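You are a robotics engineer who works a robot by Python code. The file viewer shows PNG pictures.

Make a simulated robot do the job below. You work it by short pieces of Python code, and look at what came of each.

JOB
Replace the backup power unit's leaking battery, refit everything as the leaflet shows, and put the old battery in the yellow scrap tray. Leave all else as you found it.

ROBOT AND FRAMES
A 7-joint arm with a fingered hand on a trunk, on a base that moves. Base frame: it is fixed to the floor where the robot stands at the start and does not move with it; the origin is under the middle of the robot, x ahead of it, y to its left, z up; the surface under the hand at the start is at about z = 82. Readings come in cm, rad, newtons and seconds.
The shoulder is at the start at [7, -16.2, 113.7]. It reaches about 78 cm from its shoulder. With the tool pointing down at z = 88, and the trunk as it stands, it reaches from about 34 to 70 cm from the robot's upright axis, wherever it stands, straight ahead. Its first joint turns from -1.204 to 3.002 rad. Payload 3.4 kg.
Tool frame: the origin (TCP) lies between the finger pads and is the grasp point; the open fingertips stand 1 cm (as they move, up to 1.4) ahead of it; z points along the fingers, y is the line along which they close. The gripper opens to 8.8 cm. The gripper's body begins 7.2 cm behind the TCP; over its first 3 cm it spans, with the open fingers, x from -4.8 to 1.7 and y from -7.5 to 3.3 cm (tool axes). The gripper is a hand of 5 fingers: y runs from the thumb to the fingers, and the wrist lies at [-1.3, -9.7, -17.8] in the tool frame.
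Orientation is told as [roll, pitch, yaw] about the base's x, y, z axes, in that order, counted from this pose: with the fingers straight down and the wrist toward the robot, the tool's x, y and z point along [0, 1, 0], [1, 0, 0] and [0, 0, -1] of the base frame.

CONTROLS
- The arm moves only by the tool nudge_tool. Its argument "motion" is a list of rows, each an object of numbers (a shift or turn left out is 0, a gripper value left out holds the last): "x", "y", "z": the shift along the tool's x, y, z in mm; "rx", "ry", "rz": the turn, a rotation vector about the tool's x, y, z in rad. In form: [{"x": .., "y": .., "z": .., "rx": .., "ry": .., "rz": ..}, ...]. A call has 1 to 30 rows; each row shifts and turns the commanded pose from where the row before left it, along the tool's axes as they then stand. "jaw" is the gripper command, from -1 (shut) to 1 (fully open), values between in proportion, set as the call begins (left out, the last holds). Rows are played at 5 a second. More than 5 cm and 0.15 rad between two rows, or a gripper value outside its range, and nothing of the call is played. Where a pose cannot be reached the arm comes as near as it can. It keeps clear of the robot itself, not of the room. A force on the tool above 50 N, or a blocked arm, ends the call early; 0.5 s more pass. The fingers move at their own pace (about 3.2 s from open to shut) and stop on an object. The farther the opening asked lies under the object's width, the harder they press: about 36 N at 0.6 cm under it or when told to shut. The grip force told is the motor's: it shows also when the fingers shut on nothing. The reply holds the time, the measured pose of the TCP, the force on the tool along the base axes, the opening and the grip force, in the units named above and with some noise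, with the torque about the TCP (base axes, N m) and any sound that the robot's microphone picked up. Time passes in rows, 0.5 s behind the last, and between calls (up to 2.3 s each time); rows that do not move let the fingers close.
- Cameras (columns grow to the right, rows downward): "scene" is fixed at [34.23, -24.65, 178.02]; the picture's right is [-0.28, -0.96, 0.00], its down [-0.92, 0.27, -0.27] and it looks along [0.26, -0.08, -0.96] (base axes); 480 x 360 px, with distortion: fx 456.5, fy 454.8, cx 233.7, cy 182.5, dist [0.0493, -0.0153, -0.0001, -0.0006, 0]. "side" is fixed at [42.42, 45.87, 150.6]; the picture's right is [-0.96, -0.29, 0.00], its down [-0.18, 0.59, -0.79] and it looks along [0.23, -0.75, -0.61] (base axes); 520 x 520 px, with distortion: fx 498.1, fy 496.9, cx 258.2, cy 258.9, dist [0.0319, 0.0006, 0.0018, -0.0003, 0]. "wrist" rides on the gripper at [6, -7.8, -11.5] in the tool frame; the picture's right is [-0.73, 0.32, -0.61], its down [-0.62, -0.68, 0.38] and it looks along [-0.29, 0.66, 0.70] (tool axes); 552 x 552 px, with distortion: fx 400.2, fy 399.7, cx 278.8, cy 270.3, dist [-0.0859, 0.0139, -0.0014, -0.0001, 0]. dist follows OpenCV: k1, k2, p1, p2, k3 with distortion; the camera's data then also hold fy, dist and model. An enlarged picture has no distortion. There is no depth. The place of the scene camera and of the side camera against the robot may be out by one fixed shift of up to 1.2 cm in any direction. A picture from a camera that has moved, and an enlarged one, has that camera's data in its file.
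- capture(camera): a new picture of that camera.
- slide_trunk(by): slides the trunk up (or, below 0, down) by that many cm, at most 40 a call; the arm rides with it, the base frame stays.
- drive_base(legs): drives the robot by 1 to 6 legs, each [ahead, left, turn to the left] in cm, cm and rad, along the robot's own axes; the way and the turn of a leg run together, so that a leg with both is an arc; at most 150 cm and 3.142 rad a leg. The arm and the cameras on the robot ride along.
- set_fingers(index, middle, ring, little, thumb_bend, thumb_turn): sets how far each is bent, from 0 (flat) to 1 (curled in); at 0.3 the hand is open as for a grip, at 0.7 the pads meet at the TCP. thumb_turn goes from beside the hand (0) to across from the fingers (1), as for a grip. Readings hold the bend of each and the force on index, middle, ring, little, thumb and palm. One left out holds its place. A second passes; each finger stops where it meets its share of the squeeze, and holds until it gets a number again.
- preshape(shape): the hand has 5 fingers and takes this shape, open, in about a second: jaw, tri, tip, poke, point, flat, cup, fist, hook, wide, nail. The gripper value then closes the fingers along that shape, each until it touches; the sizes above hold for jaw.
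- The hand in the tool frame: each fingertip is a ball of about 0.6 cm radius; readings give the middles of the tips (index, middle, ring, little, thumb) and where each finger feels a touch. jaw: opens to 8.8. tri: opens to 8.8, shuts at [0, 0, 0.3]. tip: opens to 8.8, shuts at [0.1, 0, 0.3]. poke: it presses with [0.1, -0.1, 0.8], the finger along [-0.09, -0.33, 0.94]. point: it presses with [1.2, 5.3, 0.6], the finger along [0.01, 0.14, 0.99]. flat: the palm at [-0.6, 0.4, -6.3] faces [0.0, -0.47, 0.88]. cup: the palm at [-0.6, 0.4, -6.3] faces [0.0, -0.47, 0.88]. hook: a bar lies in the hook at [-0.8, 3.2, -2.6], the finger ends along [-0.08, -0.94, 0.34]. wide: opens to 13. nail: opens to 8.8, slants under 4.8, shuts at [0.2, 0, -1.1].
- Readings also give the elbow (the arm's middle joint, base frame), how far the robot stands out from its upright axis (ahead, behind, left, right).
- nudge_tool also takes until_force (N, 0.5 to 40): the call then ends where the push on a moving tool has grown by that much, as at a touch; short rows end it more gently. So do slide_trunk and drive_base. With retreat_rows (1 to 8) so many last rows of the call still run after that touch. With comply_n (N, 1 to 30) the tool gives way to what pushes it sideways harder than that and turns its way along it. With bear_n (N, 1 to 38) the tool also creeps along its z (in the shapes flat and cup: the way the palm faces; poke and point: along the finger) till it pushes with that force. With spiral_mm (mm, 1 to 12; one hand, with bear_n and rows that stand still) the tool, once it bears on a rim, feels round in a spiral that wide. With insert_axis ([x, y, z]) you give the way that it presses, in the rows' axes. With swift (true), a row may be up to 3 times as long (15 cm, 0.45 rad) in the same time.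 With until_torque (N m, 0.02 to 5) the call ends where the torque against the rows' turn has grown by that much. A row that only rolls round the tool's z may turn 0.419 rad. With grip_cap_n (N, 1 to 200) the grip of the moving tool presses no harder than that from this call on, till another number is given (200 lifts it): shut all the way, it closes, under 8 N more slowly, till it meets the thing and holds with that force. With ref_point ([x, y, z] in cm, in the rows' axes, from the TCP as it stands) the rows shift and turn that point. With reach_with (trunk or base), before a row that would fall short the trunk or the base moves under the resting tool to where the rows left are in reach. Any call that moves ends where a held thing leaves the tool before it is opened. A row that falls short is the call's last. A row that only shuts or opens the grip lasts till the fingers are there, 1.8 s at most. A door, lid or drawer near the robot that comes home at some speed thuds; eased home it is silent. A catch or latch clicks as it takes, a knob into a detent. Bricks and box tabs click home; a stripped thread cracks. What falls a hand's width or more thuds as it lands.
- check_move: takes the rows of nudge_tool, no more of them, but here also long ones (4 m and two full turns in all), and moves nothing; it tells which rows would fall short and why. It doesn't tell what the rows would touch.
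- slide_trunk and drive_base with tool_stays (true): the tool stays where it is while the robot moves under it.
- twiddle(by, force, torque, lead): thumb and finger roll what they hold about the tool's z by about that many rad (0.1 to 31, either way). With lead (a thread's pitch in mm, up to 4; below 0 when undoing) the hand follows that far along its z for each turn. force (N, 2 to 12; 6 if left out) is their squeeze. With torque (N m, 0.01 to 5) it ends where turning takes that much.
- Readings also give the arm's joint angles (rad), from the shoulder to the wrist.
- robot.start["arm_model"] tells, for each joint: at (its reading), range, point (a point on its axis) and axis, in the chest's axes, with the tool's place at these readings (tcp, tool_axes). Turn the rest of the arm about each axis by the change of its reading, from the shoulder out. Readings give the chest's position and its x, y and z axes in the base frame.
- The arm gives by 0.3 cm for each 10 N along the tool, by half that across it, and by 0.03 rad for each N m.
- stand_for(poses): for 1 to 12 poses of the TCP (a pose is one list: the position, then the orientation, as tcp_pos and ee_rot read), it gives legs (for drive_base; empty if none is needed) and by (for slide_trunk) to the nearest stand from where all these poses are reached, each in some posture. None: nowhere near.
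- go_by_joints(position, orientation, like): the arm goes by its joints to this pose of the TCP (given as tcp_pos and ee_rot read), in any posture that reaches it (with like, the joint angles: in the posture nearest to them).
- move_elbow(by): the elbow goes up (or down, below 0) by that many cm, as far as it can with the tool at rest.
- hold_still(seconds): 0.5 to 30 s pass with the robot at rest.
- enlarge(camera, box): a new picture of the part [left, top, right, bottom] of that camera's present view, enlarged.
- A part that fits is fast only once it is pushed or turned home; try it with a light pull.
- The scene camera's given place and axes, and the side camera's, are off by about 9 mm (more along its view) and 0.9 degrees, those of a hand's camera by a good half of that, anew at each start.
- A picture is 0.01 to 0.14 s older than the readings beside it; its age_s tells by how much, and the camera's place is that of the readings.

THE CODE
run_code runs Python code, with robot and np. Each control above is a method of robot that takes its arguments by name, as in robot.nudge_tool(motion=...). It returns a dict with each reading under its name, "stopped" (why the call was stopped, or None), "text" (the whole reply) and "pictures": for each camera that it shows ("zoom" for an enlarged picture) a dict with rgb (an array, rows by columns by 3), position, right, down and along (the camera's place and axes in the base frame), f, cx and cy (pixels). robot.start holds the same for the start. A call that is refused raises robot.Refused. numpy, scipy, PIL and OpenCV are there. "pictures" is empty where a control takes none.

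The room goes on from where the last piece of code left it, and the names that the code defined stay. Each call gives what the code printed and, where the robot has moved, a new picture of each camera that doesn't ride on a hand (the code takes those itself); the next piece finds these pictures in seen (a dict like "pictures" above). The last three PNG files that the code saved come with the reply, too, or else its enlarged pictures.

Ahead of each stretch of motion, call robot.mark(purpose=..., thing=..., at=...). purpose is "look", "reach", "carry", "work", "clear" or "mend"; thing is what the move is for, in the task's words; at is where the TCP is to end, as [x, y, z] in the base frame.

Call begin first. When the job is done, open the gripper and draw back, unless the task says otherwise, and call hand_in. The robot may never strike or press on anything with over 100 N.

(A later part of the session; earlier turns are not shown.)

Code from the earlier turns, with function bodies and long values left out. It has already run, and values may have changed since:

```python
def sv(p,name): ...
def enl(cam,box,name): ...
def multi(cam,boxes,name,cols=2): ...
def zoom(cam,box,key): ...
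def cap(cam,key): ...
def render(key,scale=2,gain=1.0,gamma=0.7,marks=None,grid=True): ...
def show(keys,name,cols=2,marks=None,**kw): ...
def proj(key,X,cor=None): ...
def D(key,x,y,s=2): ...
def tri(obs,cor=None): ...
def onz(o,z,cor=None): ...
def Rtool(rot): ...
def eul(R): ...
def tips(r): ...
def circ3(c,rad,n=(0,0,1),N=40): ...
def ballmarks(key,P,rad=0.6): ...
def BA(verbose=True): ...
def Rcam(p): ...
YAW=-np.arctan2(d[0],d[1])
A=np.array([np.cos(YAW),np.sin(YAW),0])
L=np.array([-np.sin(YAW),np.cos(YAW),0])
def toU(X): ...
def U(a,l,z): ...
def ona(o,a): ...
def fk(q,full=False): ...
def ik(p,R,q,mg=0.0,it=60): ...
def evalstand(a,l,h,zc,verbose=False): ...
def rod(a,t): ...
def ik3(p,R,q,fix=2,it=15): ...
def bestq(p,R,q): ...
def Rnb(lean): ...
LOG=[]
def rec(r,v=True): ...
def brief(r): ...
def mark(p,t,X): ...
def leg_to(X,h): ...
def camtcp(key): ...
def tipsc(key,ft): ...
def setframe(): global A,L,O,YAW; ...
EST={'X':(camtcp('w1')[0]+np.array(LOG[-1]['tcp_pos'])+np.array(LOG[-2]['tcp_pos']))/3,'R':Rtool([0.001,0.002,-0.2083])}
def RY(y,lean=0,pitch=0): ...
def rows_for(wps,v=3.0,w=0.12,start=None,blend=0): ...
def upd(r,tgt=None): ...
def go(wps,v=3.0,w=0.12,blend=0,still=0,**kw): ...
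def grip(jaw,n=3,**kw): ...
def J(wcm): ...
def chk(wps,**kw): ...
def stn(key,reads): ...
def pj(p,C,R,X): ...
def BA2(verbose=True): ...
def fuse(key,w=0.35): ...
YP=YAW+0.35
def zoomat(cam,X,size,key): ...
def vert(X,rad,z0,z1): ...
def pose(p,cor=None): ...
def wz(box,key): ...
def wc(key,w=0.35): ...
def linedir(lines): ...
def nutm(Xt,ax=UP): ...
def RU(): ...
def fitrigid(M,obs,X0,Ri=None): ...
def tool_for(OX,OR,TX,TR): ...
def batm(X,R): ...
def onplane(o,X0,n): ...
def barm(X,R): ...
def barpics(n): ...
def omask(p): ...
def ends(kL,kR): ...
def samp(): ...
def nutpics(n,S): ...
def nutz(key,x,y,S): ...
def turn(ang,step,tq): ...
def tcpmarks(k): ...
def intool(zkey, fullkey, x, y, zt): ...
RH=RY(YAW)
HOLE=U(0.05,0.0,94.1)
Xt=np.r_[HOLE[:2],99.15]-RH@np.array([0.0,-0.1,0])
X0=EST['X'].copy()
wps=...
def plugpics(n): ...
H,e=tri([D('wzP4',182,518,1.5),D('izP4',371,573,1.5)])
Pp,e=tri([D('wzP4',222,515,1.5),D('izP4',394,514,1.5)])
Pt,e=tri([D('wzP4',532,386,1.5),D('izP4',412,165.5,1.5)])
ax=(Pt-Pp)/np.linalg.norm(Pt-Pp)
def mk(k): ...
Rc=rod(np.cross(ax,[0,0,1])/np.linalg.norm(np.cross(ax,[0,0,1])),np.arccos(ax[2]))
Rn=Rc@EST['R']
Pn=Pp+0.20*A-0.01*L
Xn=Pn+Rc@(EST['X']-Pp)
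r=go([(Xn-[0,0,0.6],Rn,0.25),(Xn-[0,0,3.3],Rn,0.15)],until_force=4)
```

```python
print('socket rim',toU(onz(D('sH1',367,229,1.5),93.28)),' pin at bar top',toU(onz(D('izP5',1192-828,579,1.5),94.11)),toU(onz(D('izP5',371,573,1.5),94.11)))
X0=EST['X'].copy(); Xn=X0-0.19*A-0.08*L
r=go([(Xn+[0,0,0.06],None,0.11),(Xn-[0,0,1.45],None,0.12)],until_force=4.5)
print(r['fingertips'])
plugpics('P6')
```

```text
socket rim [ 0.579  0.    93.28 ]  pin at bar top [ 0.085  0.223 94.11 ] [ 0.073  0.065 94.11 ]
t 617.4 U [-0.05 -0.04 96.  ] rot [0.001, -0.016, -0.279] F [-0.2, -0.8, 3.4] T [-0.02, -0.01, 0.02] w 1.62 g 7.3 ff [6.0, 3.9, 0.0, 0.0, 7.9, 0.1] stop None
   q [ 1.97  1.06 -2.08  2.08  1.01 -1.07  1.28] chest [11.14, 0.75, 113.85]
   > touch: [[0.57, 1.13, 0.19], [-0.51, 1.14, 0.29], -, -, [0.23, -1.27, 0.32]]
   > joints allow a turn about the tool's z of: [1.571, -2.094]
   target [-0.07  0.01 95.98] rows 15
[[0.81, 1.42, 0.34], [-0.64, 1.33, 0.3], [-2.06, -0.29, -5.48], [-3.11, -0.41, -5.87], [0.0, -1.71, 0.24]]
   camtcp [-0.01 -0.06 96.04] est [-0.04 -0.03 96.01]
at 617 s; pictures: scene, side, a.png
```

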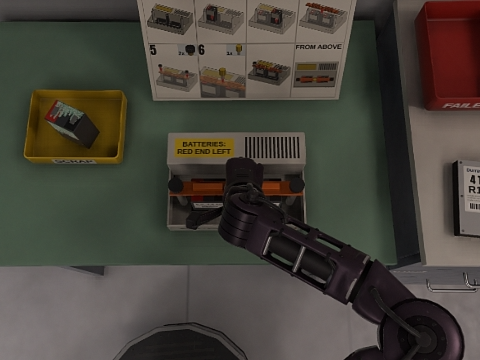

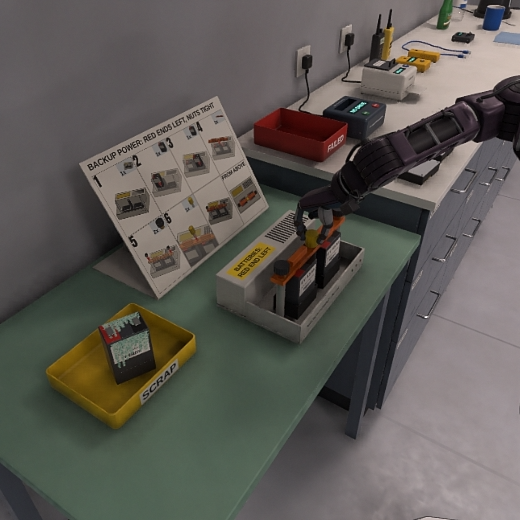

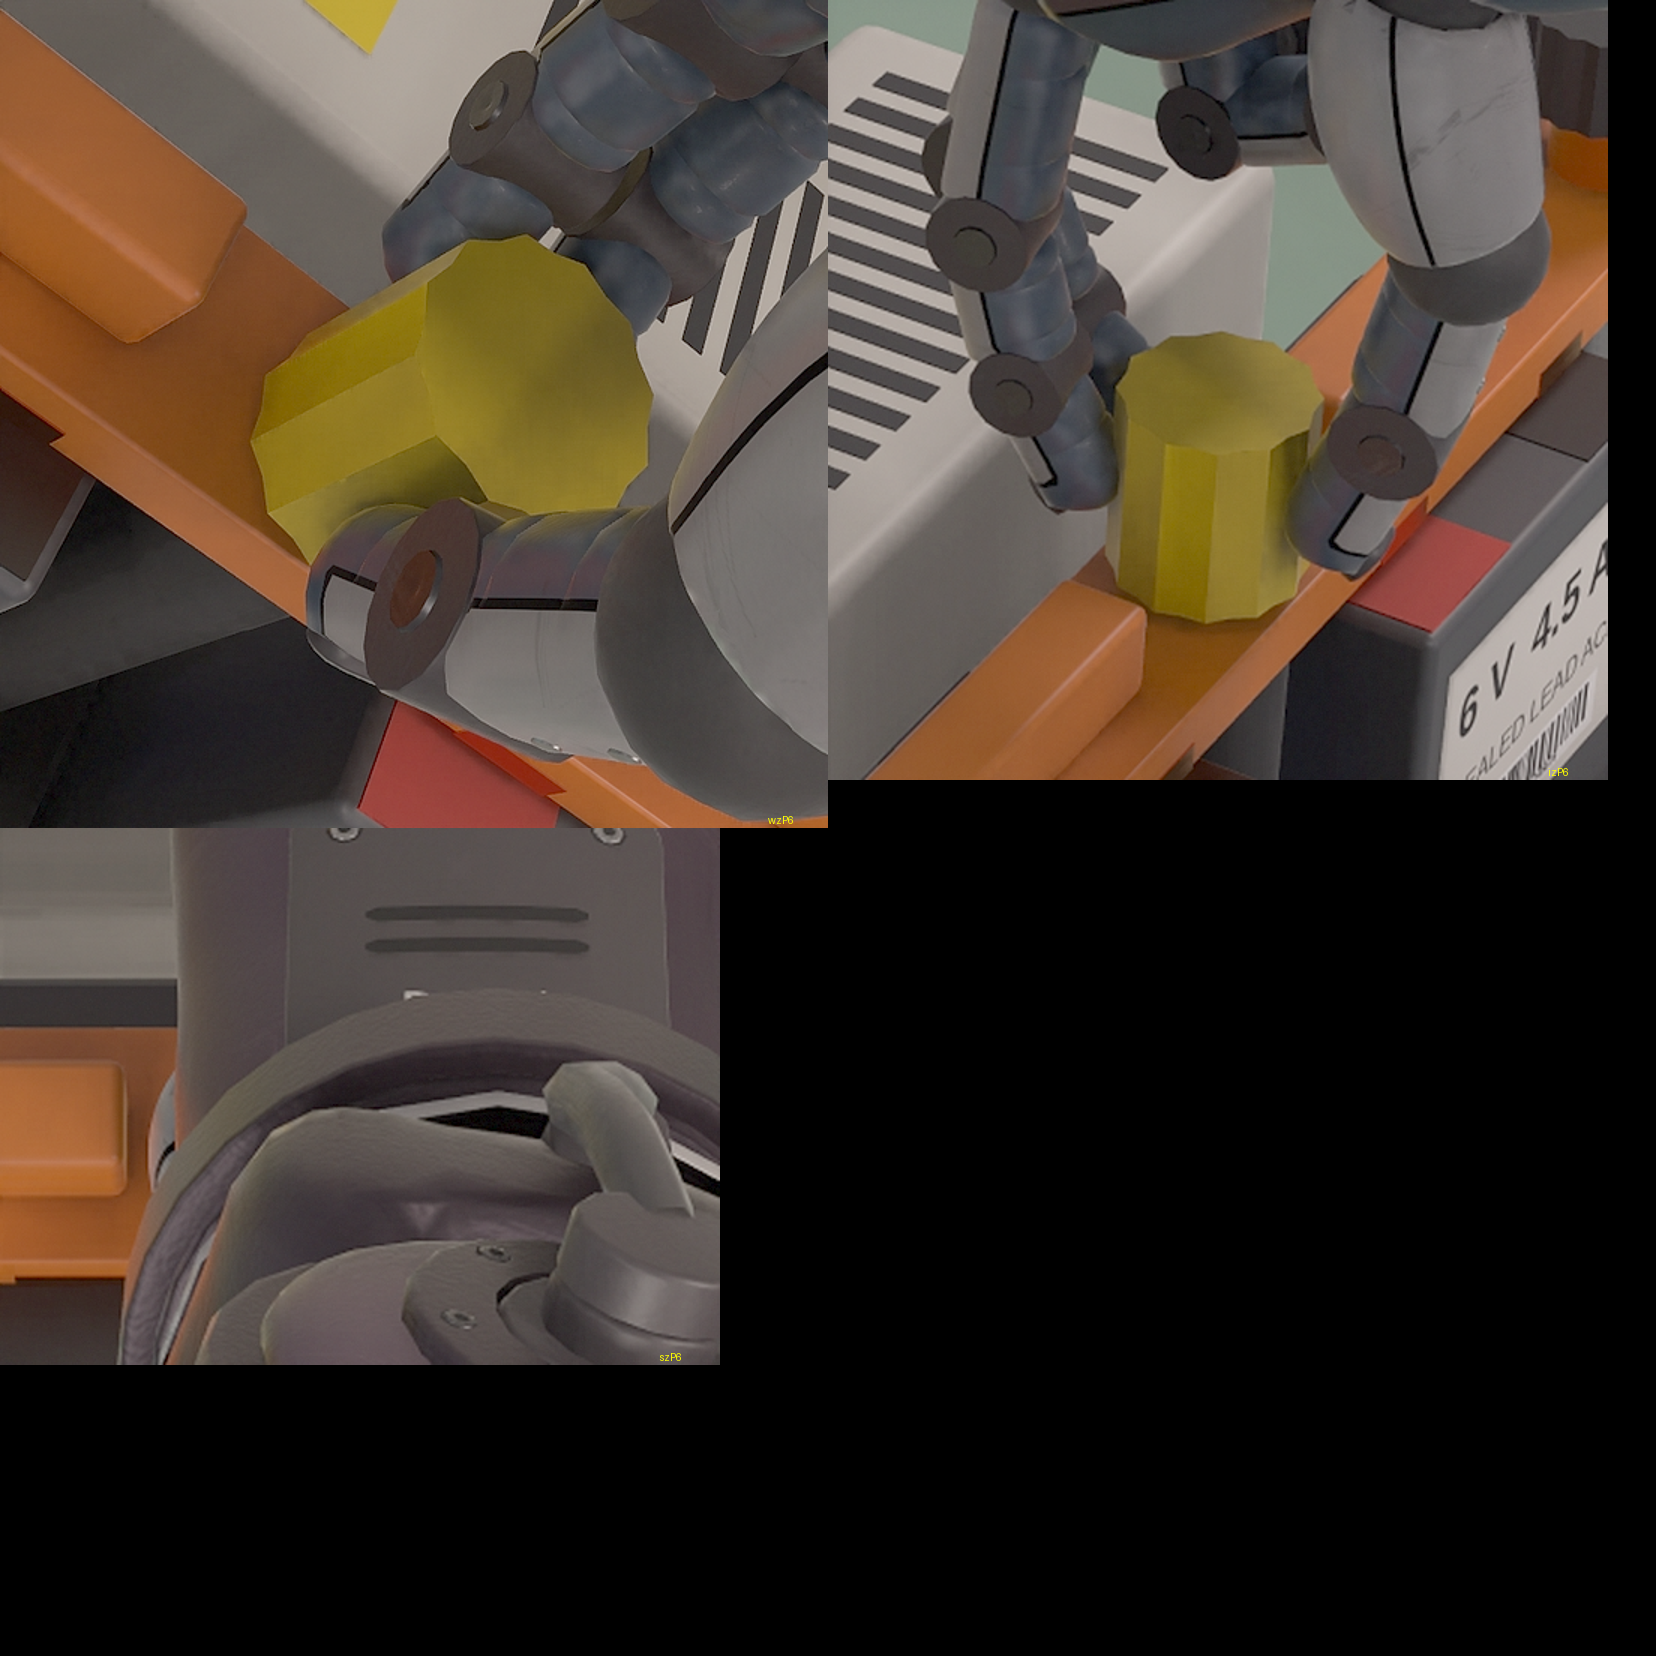

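```python
zoom('side',[280,200,350,270],'si6b')
print(nutz('izP6',1219-828,392,U(0,0,95)))
for i in range(0,9): print(i,np.round(toU(LOG[i]['tcp_pos']),2),LOG[i]['force'],LOG[i]['grip_force'],LOG[i]['stopped'],[l for l in LOG[i]['text'].split('\n') if 'sound' in l or 'heard' in l])
print(LOG[-1]['text'])
show(['si6','si6b'],'a.png',scale=1.8,grid=False,gamma=0.6)
```

```text
96.81756452087266
0 [ -0.24  -0.04 100.6 ] [0.2, 0.7, 0.2] 0.1 None []
1 [ -0.42  -0.08 100.67] [0.0, -0.7, 0.3] 0.0 None []
2 [ 0.03 -0.21 96.17] [-0.2, 0.0, 0.4] 0.1 None []
3 [ 0.06 -0.2  96.16] [-2.3, -0.7, 0.2] 21.4 None []
4 [  0.03  -0.22 100.43] [-0.2, -0.5, -0.3] 21.5 None ['heard: pop']
5 [ 0.1  28.11 87.59] [0.0, 0.4, 0.5] 21.8 None []
6 [ 0.19 28.06 86.4 ] [-0.6, 0.3, 1.6] 21.9 stopped in row 15: the force on the tool changed by as much as was asked; the commanded pose now lies on the row's line, as far along as the tool got []
7 [-0.06 28.28 86.37] [-0.7, -0.7, 2.2] 21.6 None []
8 [-0.06 28.35 86.22] [-0.1, 0.5, -0.5] 0.0 None []
time: 617.4
tcp_pos: [56.24, -31.05, 96.0]
ee_rot: [0.001, -0.016, -0.279]
force: [-0.2, -0.8, 3.4]
wrist_torque: [-0.02, -0.01, 0.02]
width: 1.62
grip_force: 7.3
shape: tri
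bend: [0.62, 0.63, 1.0, 1.0, 0.62, 1.0]
finger forces: [6.0, 3.9, 0.0, 0.0, 7.9, 0.1]
fingertips: [[0.81, 1.42, 0.34], [-0.64, 1.33, 0.3], [-2.06, -0.29, -5.48], [-3.11, -0.41, -5.87], [0.0, -1.71, 0.24]]
touch: [[0.57, 1.13, 0.19], [-0.51, 1.14, 0.29], -, -, [0.23, -1.27, 0.32]]
joint angles: [1.97, 1.059, -2.079, 2.079, 1.014, -1.07, 1.281]
elbow: [25.99, -44.78, 119.2]
joints allow a turn about the tool's z of: [1.571, -2.094]
trunk travel left (down, up): [-62.5, 31.5]
robot x, y, heading: [11.07, 0.8, -0.201]
stands out: [55.1, 26.1, 26.1, 49.3]
chest position: [11.14, 0.75, 113.85]
chest axes: [[0.9802, -0.1979, -0.0005], [0.1979, 0.9802, 0.002], [0.0001, -0.0021, 1.0]]
at 617 s; pictures: a.png
```

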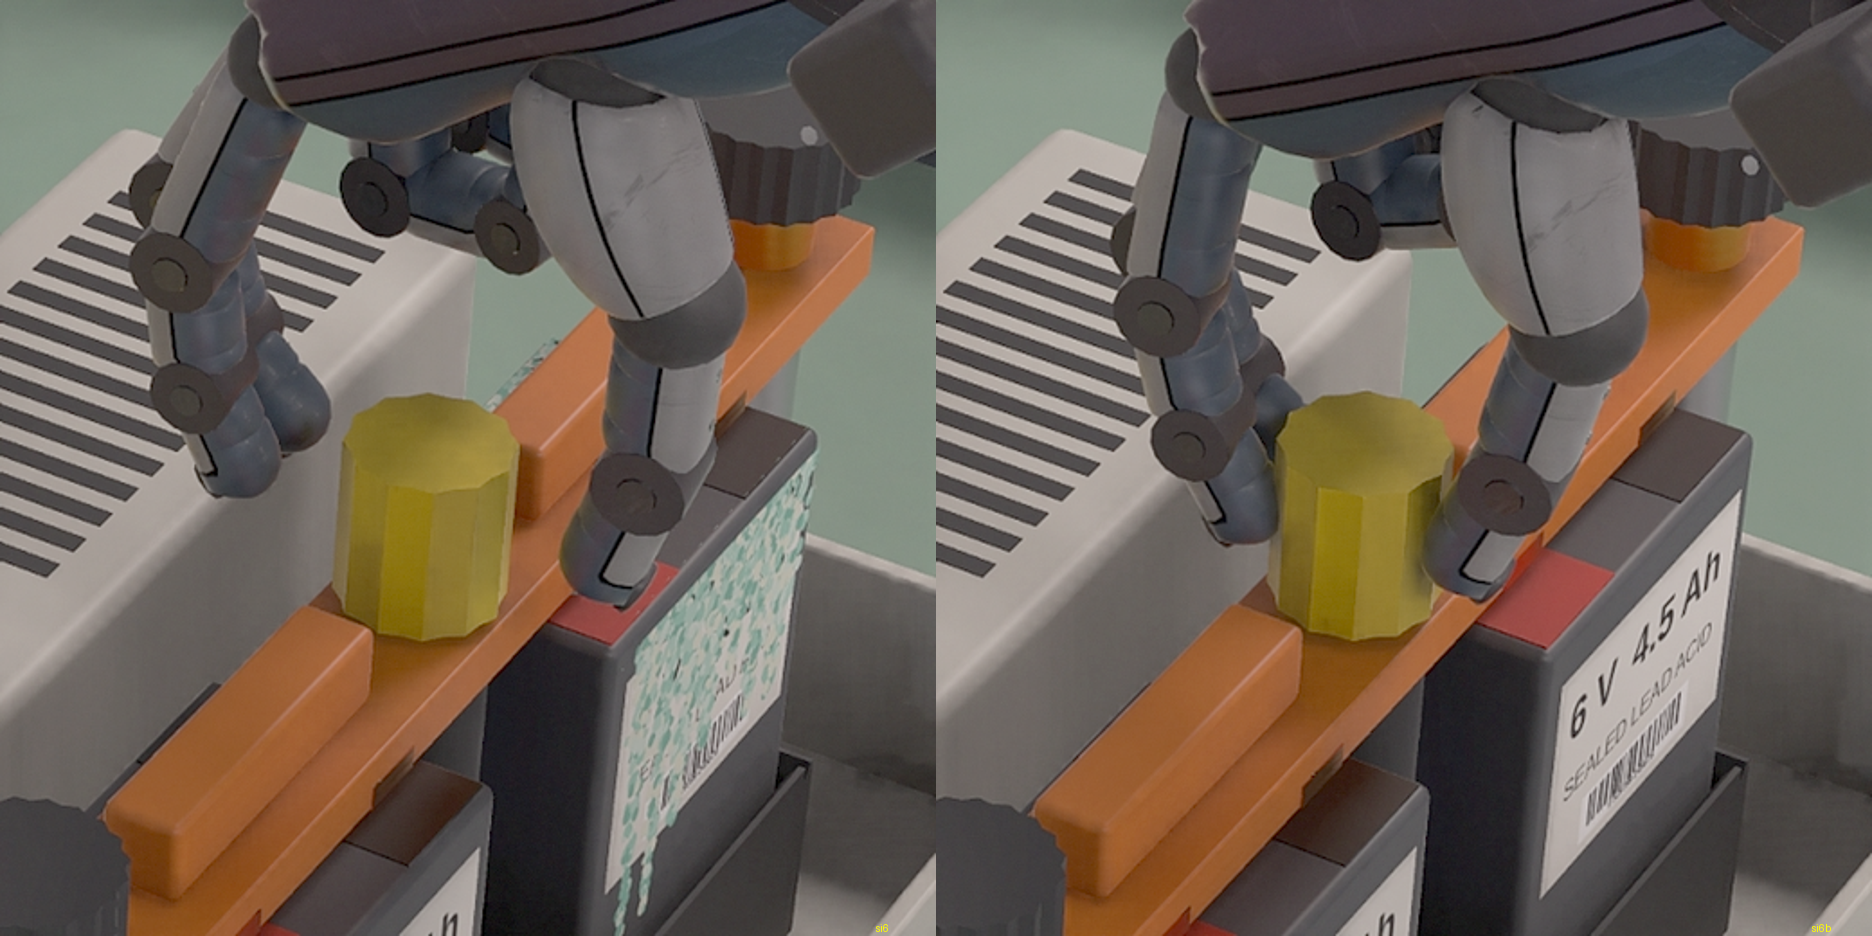

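```python
mark('work','yellow plug',EST['X']-[0,0,0.2])
d=EST['R'].T@np.array([0,0,-0.8])
rows=[{'x':0}]*3+[dict(x=float(d[0]),y=float(d[1]),z=float(d[2]))]*12
r=rec(robot.nudge_tool(motion=rows,jaw=-1,grip_cap_n=30,until_force=16)); upd(r)
print(r['text'][-300:]); print(r['fingertips'])
zoom('side',[280,200,350,270],'si6c'); wz([180,255,370,445],'wzP7')
show(['si6','si6c','wzP7'],'a.png',scale=1.8,grid=False,gamma=0.6)
```

```text
t 620.9 U [-0.07 -0.73 95.78] rot [-0.007, -0.025, -0.294] F [-4.5, -8.4, 4.0] T [-0.05, 0.05, -0.04] w 1.15 g 29.5 ff [14.5, 24.8, 0.0, 0.0, 31.4, 0.1] stop stopped in row 15: the force on the tool changed by as much as was asked; the commanded pose now lies on the row's line, as far along as the tool got
   q [ 1.96  1.07 -2.08  2.08  1.   -1.08  1.29] chest [11.01, 0.56, 113.76]
   > touch: [[0.56, 1.32, 0.25], [-0.11, 0.78, 0.71], -, -, [0.51, -1.03, 0.18]]
   > joints allow a turn about the tool's z of: [1.396, -2.094]
   > heard: snap
   > stopped in row 15: the force on the tool changed by as much as was asked; the commanded pose now lies on the row's line, as far along as the tool got
26.1, 49.7]
chest position: [11.01, 0.56, 113.76]
chest axes: [[0.9802, -0.198, 0.0004], [0.198, 0.9802, 0.0038], [-0.0011, -0.0037, 1.0]]
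heard: snap
stopped in row 15: the force on the tool changed by as much as was asked; the commanded pose now lies on the row's line, as far along as the tool got
[[0.61, 1.44, 0.35], [-0.35, 0.98, 0.2], [-2.06, -0.29, -5.48], [-3.11, -0.41, -5.87], [0.38, -1.38, 0.24]]
at 621 s; pictures: scene, side, a.png
```

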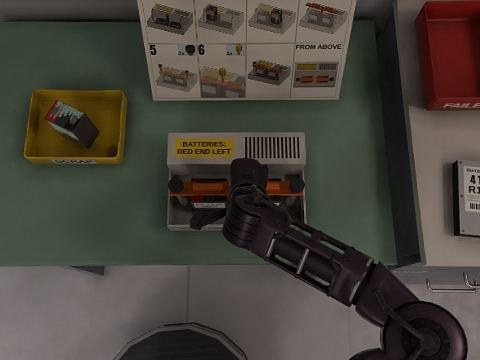

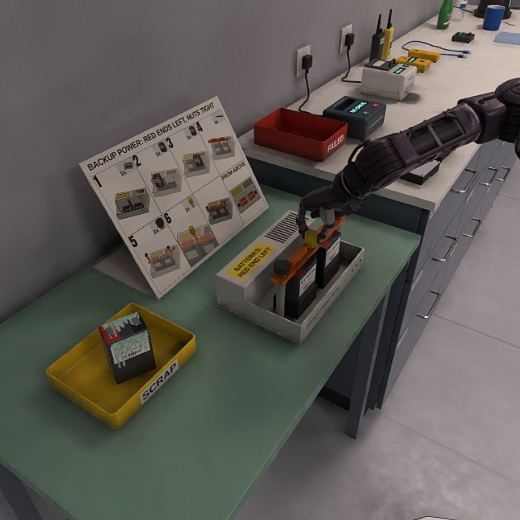

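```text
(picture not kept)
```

```python
X0=EST['X'].copy()
d=EST['R'].T@(0.35*L+np.array([0,0,0.1]))*10/3
rows=[{'x':0}]*2+[dict(x=float(d[0]),y=float(d[1]),z=float(d[2]))]*3+[{'x':0}]*3
r=rec(robot.nudge_tool(motion=rows,grip_cap_n=9)); upd(r)
print(r['fingertips'])
zoom('side',[280,200,350,270],'si6d'); wz([180,255,370,445],'wzP8')
show(['si6d','wzP8'],'a.png',scale=1.5,grid=False,gamma=0.6)
```

```text
t 622.5 U [ 0.03 -0.36 95.86] rot [-0.006, -0.024, -0.296] F [-3.6, -6.2, 1.4] T [-0.02, 0.04, -0.13] w 1.5 g 8.9 ff [5.4, 7.4, 0.0, 0.1, 9.0, 0.0] stop None
   q [ 1.96  1.06 -2.07  2.08  1.   -1.08  1.3 ] chest [10.98, 0.6, 113.78]
   > mean force: [-3.98, -5.48, 2.07]
   > touch: [[0.73, 1.27, 0.42], [-0.49, 0.93, 0.48], -, -, [0.14, -1.11, 0.25]]
   > joints allow a turn about the tool's z of: [1.396, -2.094]
[[0.77, 1.59, 0.44], [-0.82, 1.01, 0.2], [-2.06, -0.29, -5.48], [-3.1, -0.43, -5.95], [0.0, -1.47, 0.21]]
at 623 s; pictures: scene, side, a.png
```

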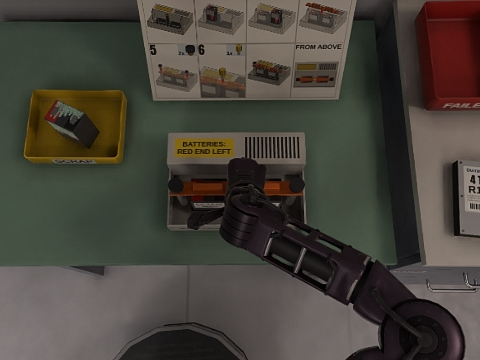

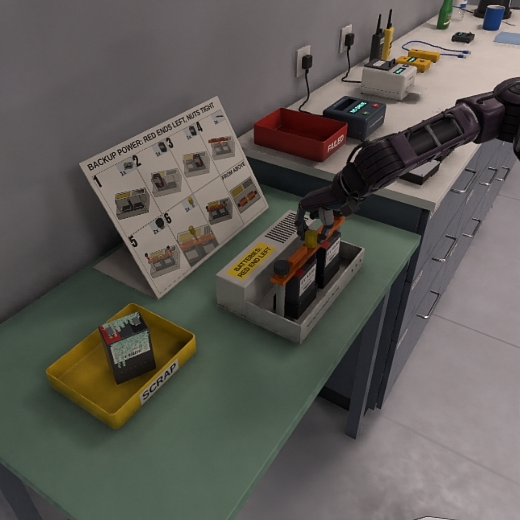

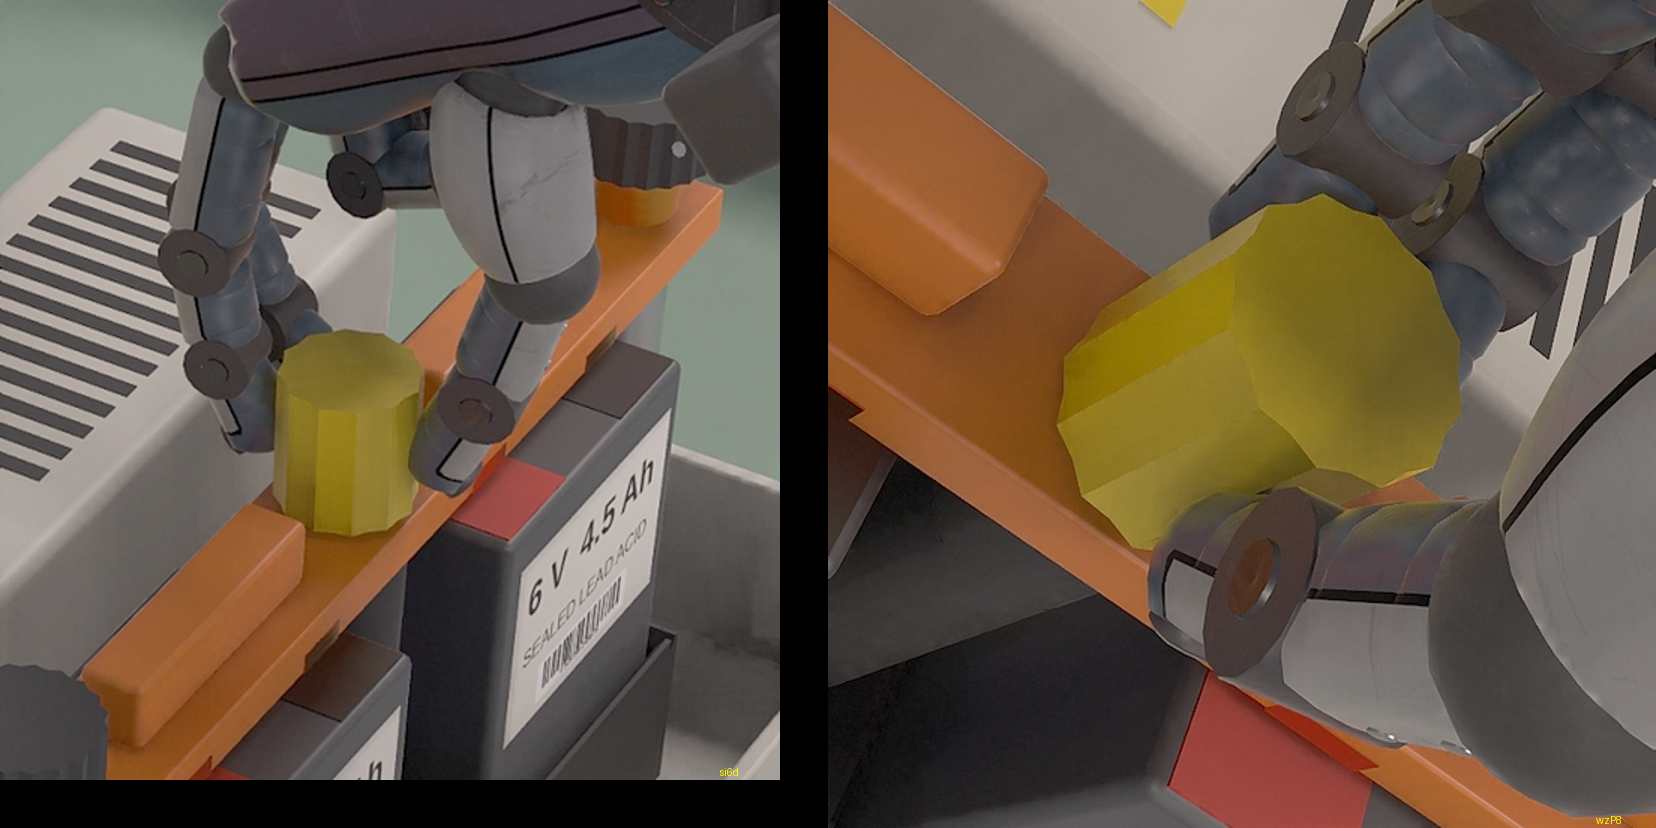

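```python
mark('work','yellow plug',EST['X']+[0,0,0.25])
d=EST['R'].T@np.array([-0.06,-0.07,0.26])*10/5
rows=[dict(x=float(d[0]),y=float(d[1]),z=float(d[2]))]*5+[{'x':0}]*3
r=rec(robot.nudge_tool(motion=rows,until_force=7)); upd(r)
zoom('side',[280,200,350,270],'si6e')
show(['si6d','si6e'],'a.png',scale=1.8,grid=False,gamma=0.6)
```

```text
t 624.3 U [ 0.02 -0.37 95.89] rot [-0.003, -0.023, -0.294] F [-1.8, -4.6, -2.3] T [-0.02, -0.03, -0.03] w 1.57 g 8.6 ff [5.2, 4.0, 0.0, 0.1, 8.4, 0.0] stop None
   q [ 1.96  1.06 -2.07  2.08  1.   -1.08  1.29] chest [11.01, 0.62, 113.78]
   > mean force: [-2.74, -4.69, -1.24]
   > touch: [[0.77, 1.32, 0.39], [-0.51, 0.82, 0.37], -, -, [0.16, -1.15, 0.09]]
   > joints allow a turn about the tool's z of: [1.396, -2.094]
at 624 s; pictures: scene, side, a.png
```

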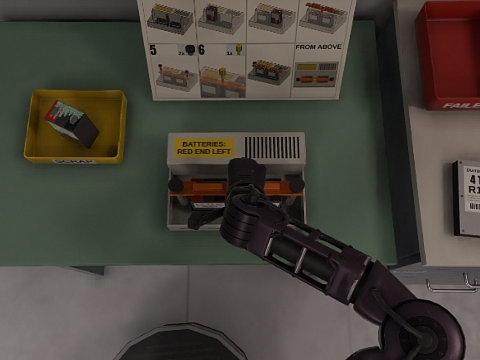

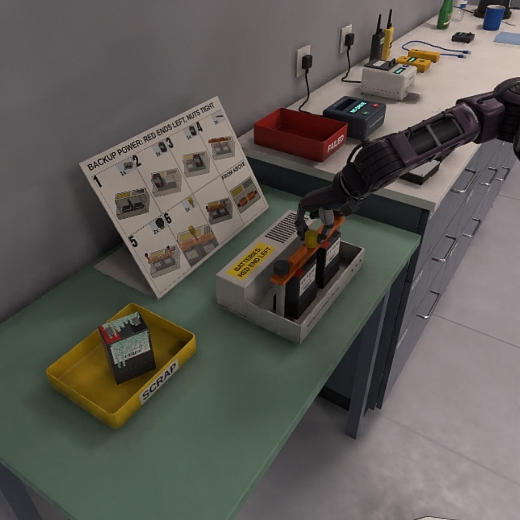

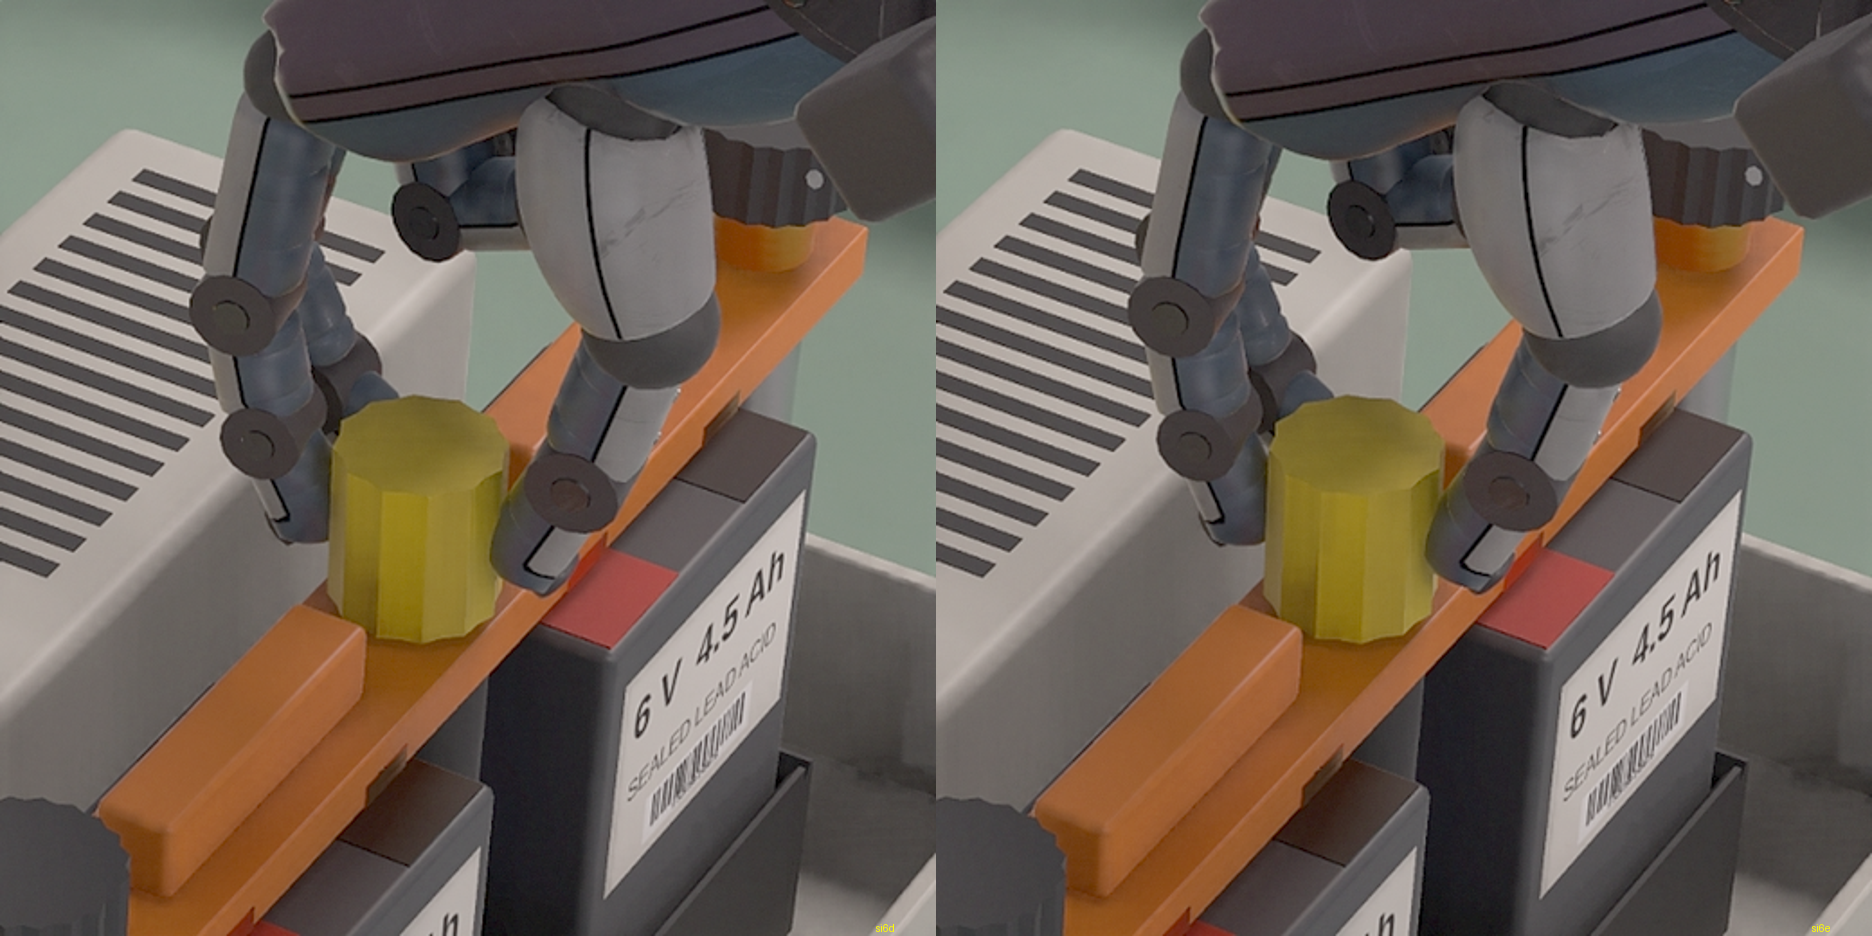

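```python
XE=U(-11,-4,108)
mark('clear','yellow plug',XE)
grip(J(5.0),4)
X0=EST['X'].copy()
wps=[(X0+[0,0,4.5],RH,1.5),(XE,RY(YAW+0.1),2.5)]
chk(wps)
r=go(wps,blend=1,jaw=1.0)
zoom('side',[280,200,350,270],'si6f'); zoomat('side',U(0,0,90),150,'iF'); zoomat('scene',U(2,0,92),170,'sF'); zoom('scene',[135,0,360,110],'sLeaf')
show(['si6f','iF','sF','sLeaf'],'a.png',scale=1.8,grid=False,gamma=0.6)
```

```text
t 627.0 U [-0.14 -0.55 95.74] rot [-0.003, -0.023, -0.294] F [0.2, 0.2, 0.2] T [0.01, -0.01, -0.01] w 4.88 g 0.0 ff [0.0, 0.0, 0.0, 0.0, 0.0, 0.0] stop None
   q [ 1.96  1.07 -2.07  2.08  1.   -1.08  1.29] chest [11.2, 0.71, 113.81]
   > mean force: [-0.27, -0.83, -0.07]
   > joints allow a turn about the tool's z of: [1.396, -2.094]
   tips [[0.73, 3.08, 0.3], [-0.82, 3.23, 0.33], [-2.09, -0.6, -4.71], [-2.99, -0.71, -5.18], [0.0, -3.21, 0.21]]
every row is in reach
fingertips at the last pose, as now bent (base frame): [[47.9, -31.5, 107.9], [47.6, -32.9, 107.8], [43.8, -33.6, 112.9], [43.5, -34.4, 113.4], [41.6, -31.1, 108.0]]
t 629.3 U [-11.08  -3.75 108.14] rot [0.001, 0.0, -0.172] F [-0.8, 0.4, 0.4] T [0.04, -0.04, -0.01] w 8.63 g 0.1 ff [0.0, 0.1, 0.0, 0.0, 0.0, 0.0] stop None
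   q [ 2.31  1.39 -1.83  2.35  1.47 -1.42  0.94] chest [11.17, 0.71, 113.81]
   > joints allow a turn about the tool's z of: [0.0, -1.745]
   target [-11.  -4. 108.] rows 9
at 629 s; pictures: scene, side, a.png
```

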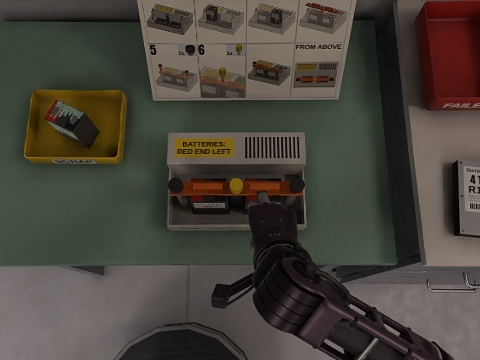

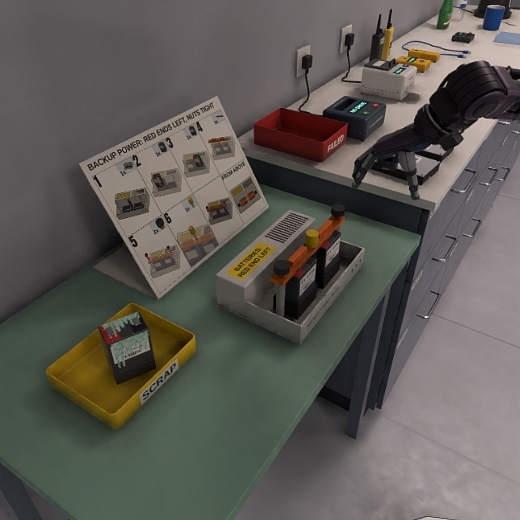

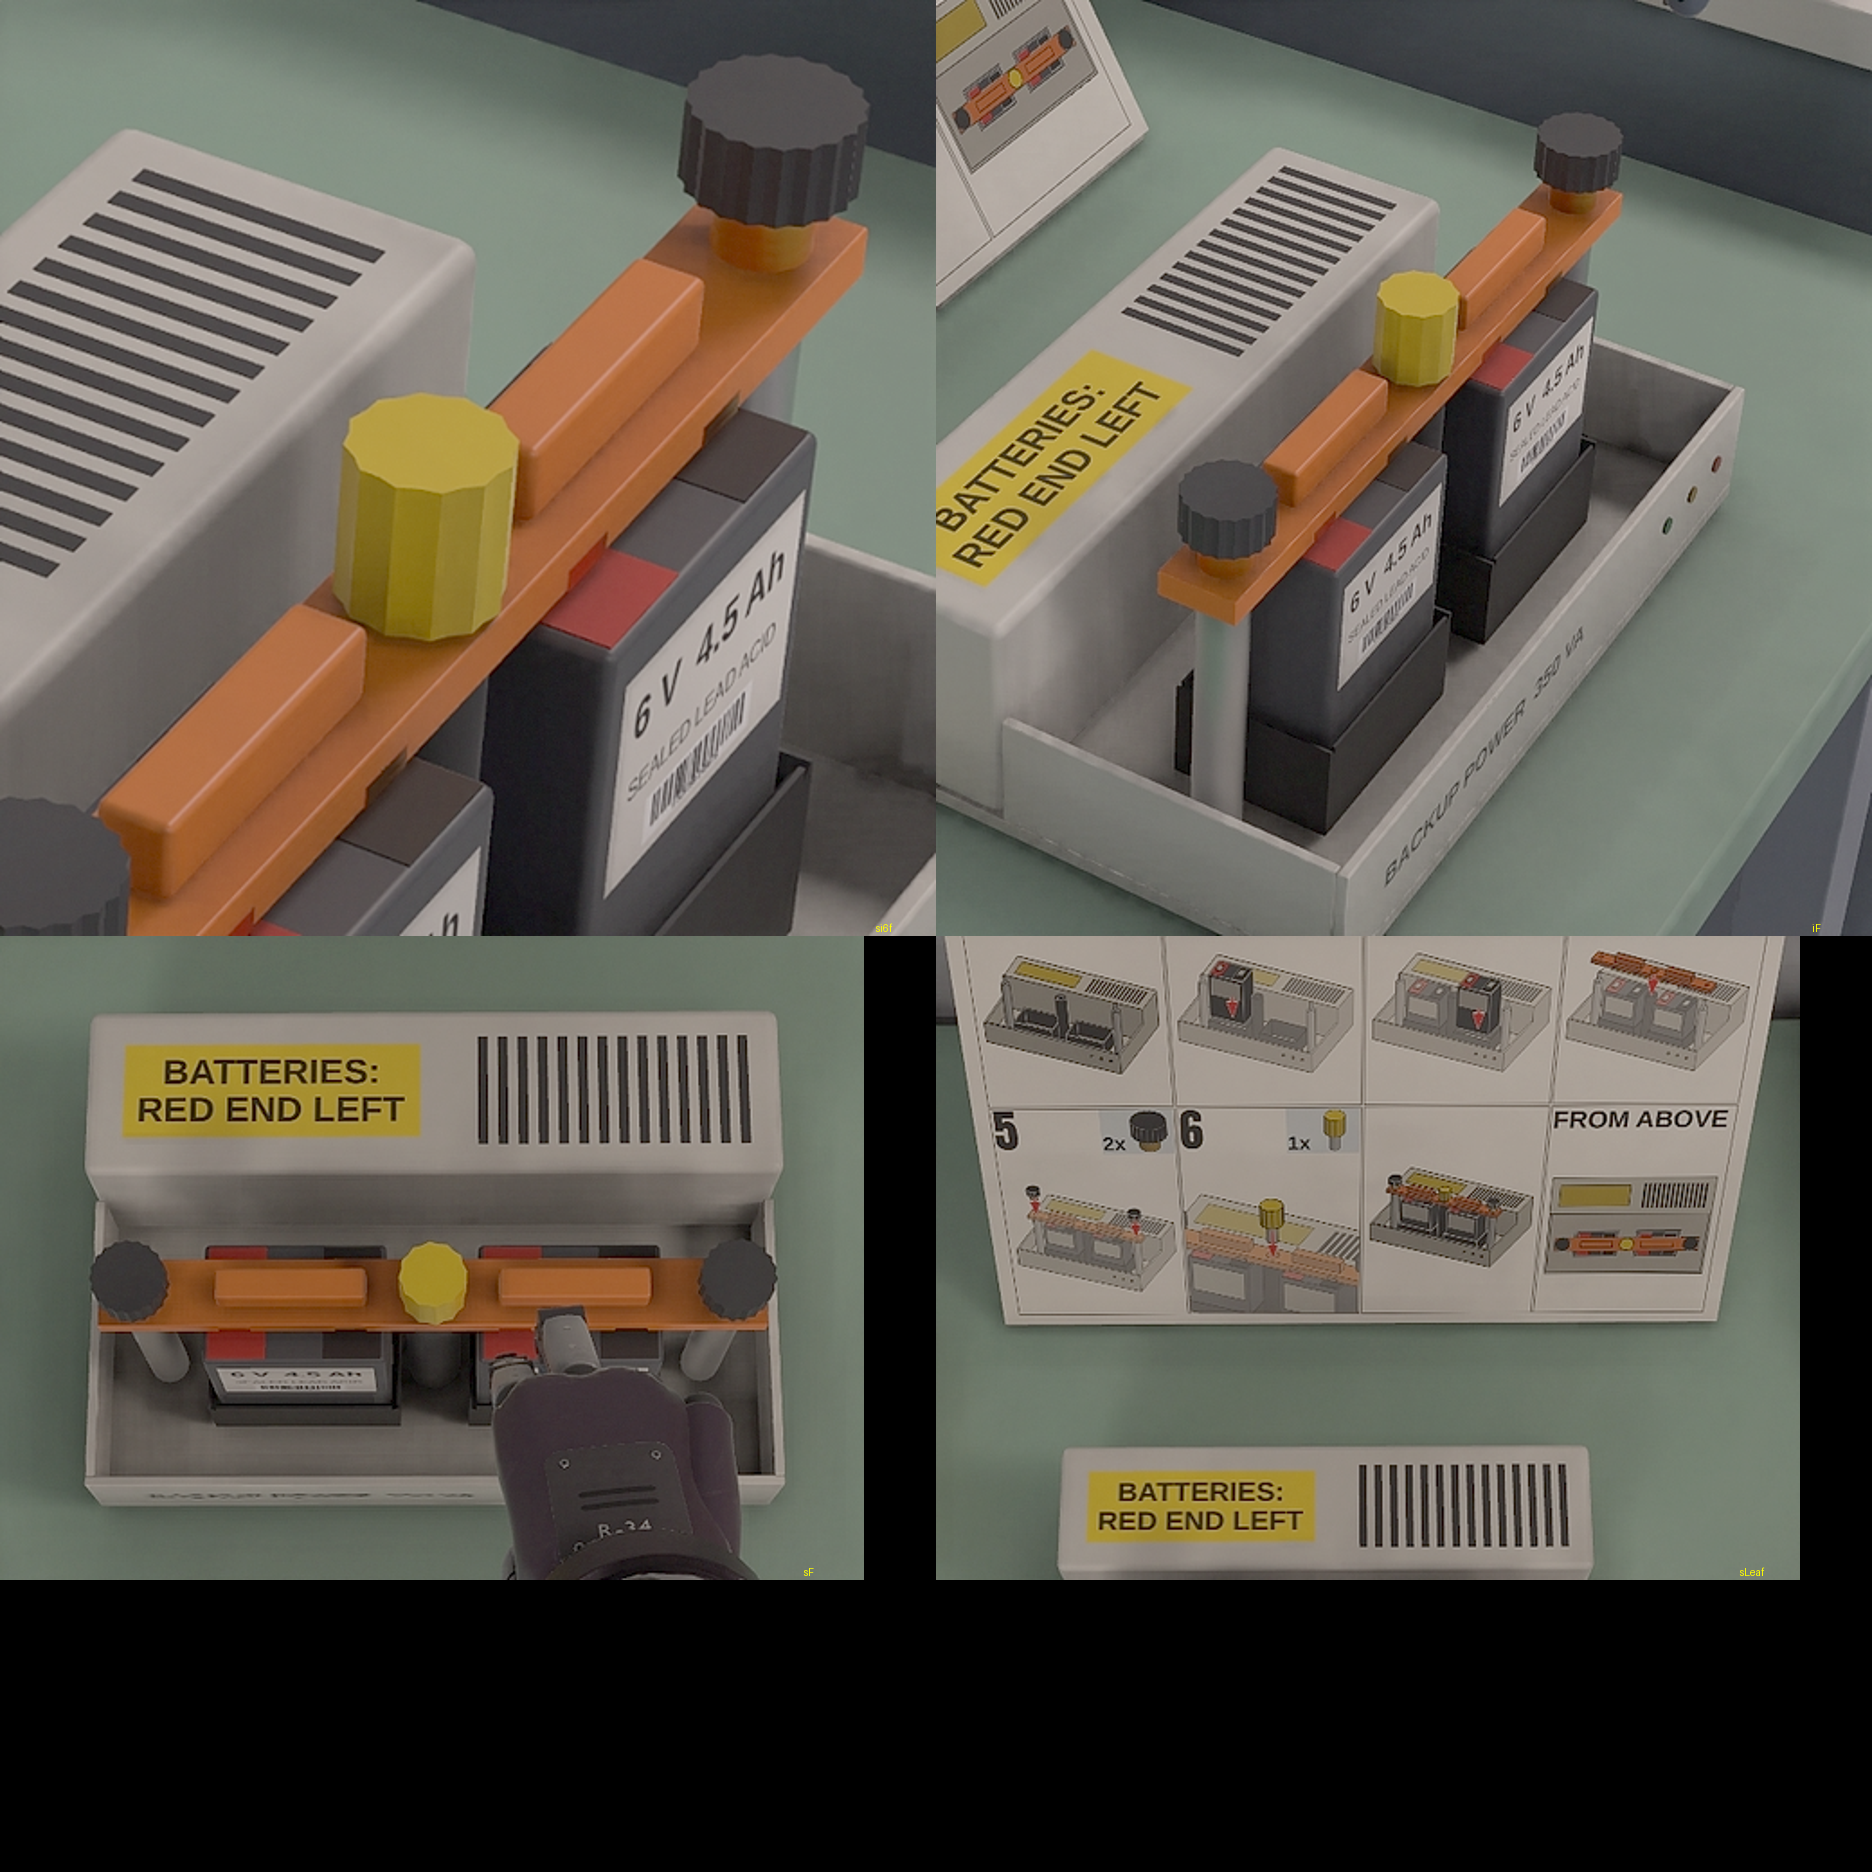

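```python
cap('scene','scF'); cap('side','siF')
show(['sc0','scF','si0','siF'],'a.png',scale=1.8,grid=False,gamma=0.7)
for i,l in enumerate(LOG):
    h=[x for x in l['text'].split('\n') if 'heard' in x or 'bump' in x]
    if h: print(i,l['time'],h)
print('max force',max(np.linalg.norm(l['force']) for l in LOG))
print([ (i,l['stopped'][:70]) for i,l in enumerate(LOG) if l['stopped']])
```

```text
4 9.3 ['heard: pop']
113 620.9 ['heard: snap']
max force 11.378049041905205
[(6, 'stopped in row 15: the force on the tool changed by as much as was ask'), (14, 'it has come off its thread and is still held'), (17, 'stopped in row 8: the force on the tool changed by as much as was aske'), (22, 'it has come off its thread and is still held'), (25, 'stopped in row 9: the force on the tool changed by as much as was aske'), (31, 'stopped in row 6: the force on the tool changed by as much as was aske'), (35, 'stopped in row 11: the force on the tool changed by as much as was ask'), (45, 'stopped in row 10: the force on the tool changed by as much as was ask'), (67, 'stopped in row 17: the force on the tool changed by as much as was ask'), (76, 'stopped in row 11: the force on the tool changed by as much as was ask'), (84, 'the twist at the wrist rose to the torque asked for'), (87, 'stopped in row 14: the held thing left the tool; the commanded pose is'), (92, 'stopped in row 10: the torque grew by the amount asked; the commanded '), (99, 'stopped in row 15: the force on the tool changed by as much as was ask'), (100, 'the twist at the wrist rose to the torque asked for'), (105, 'stopped in row 16: the torque grew by the amount asked; the commanded '), (111, 'stopped in row 14: the force on the tool changed by as much as was ask'), (113, 'stopped in row 15: the force on the tool changed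 by as much as was ask')]
at 629 s; pictures: a.png
```

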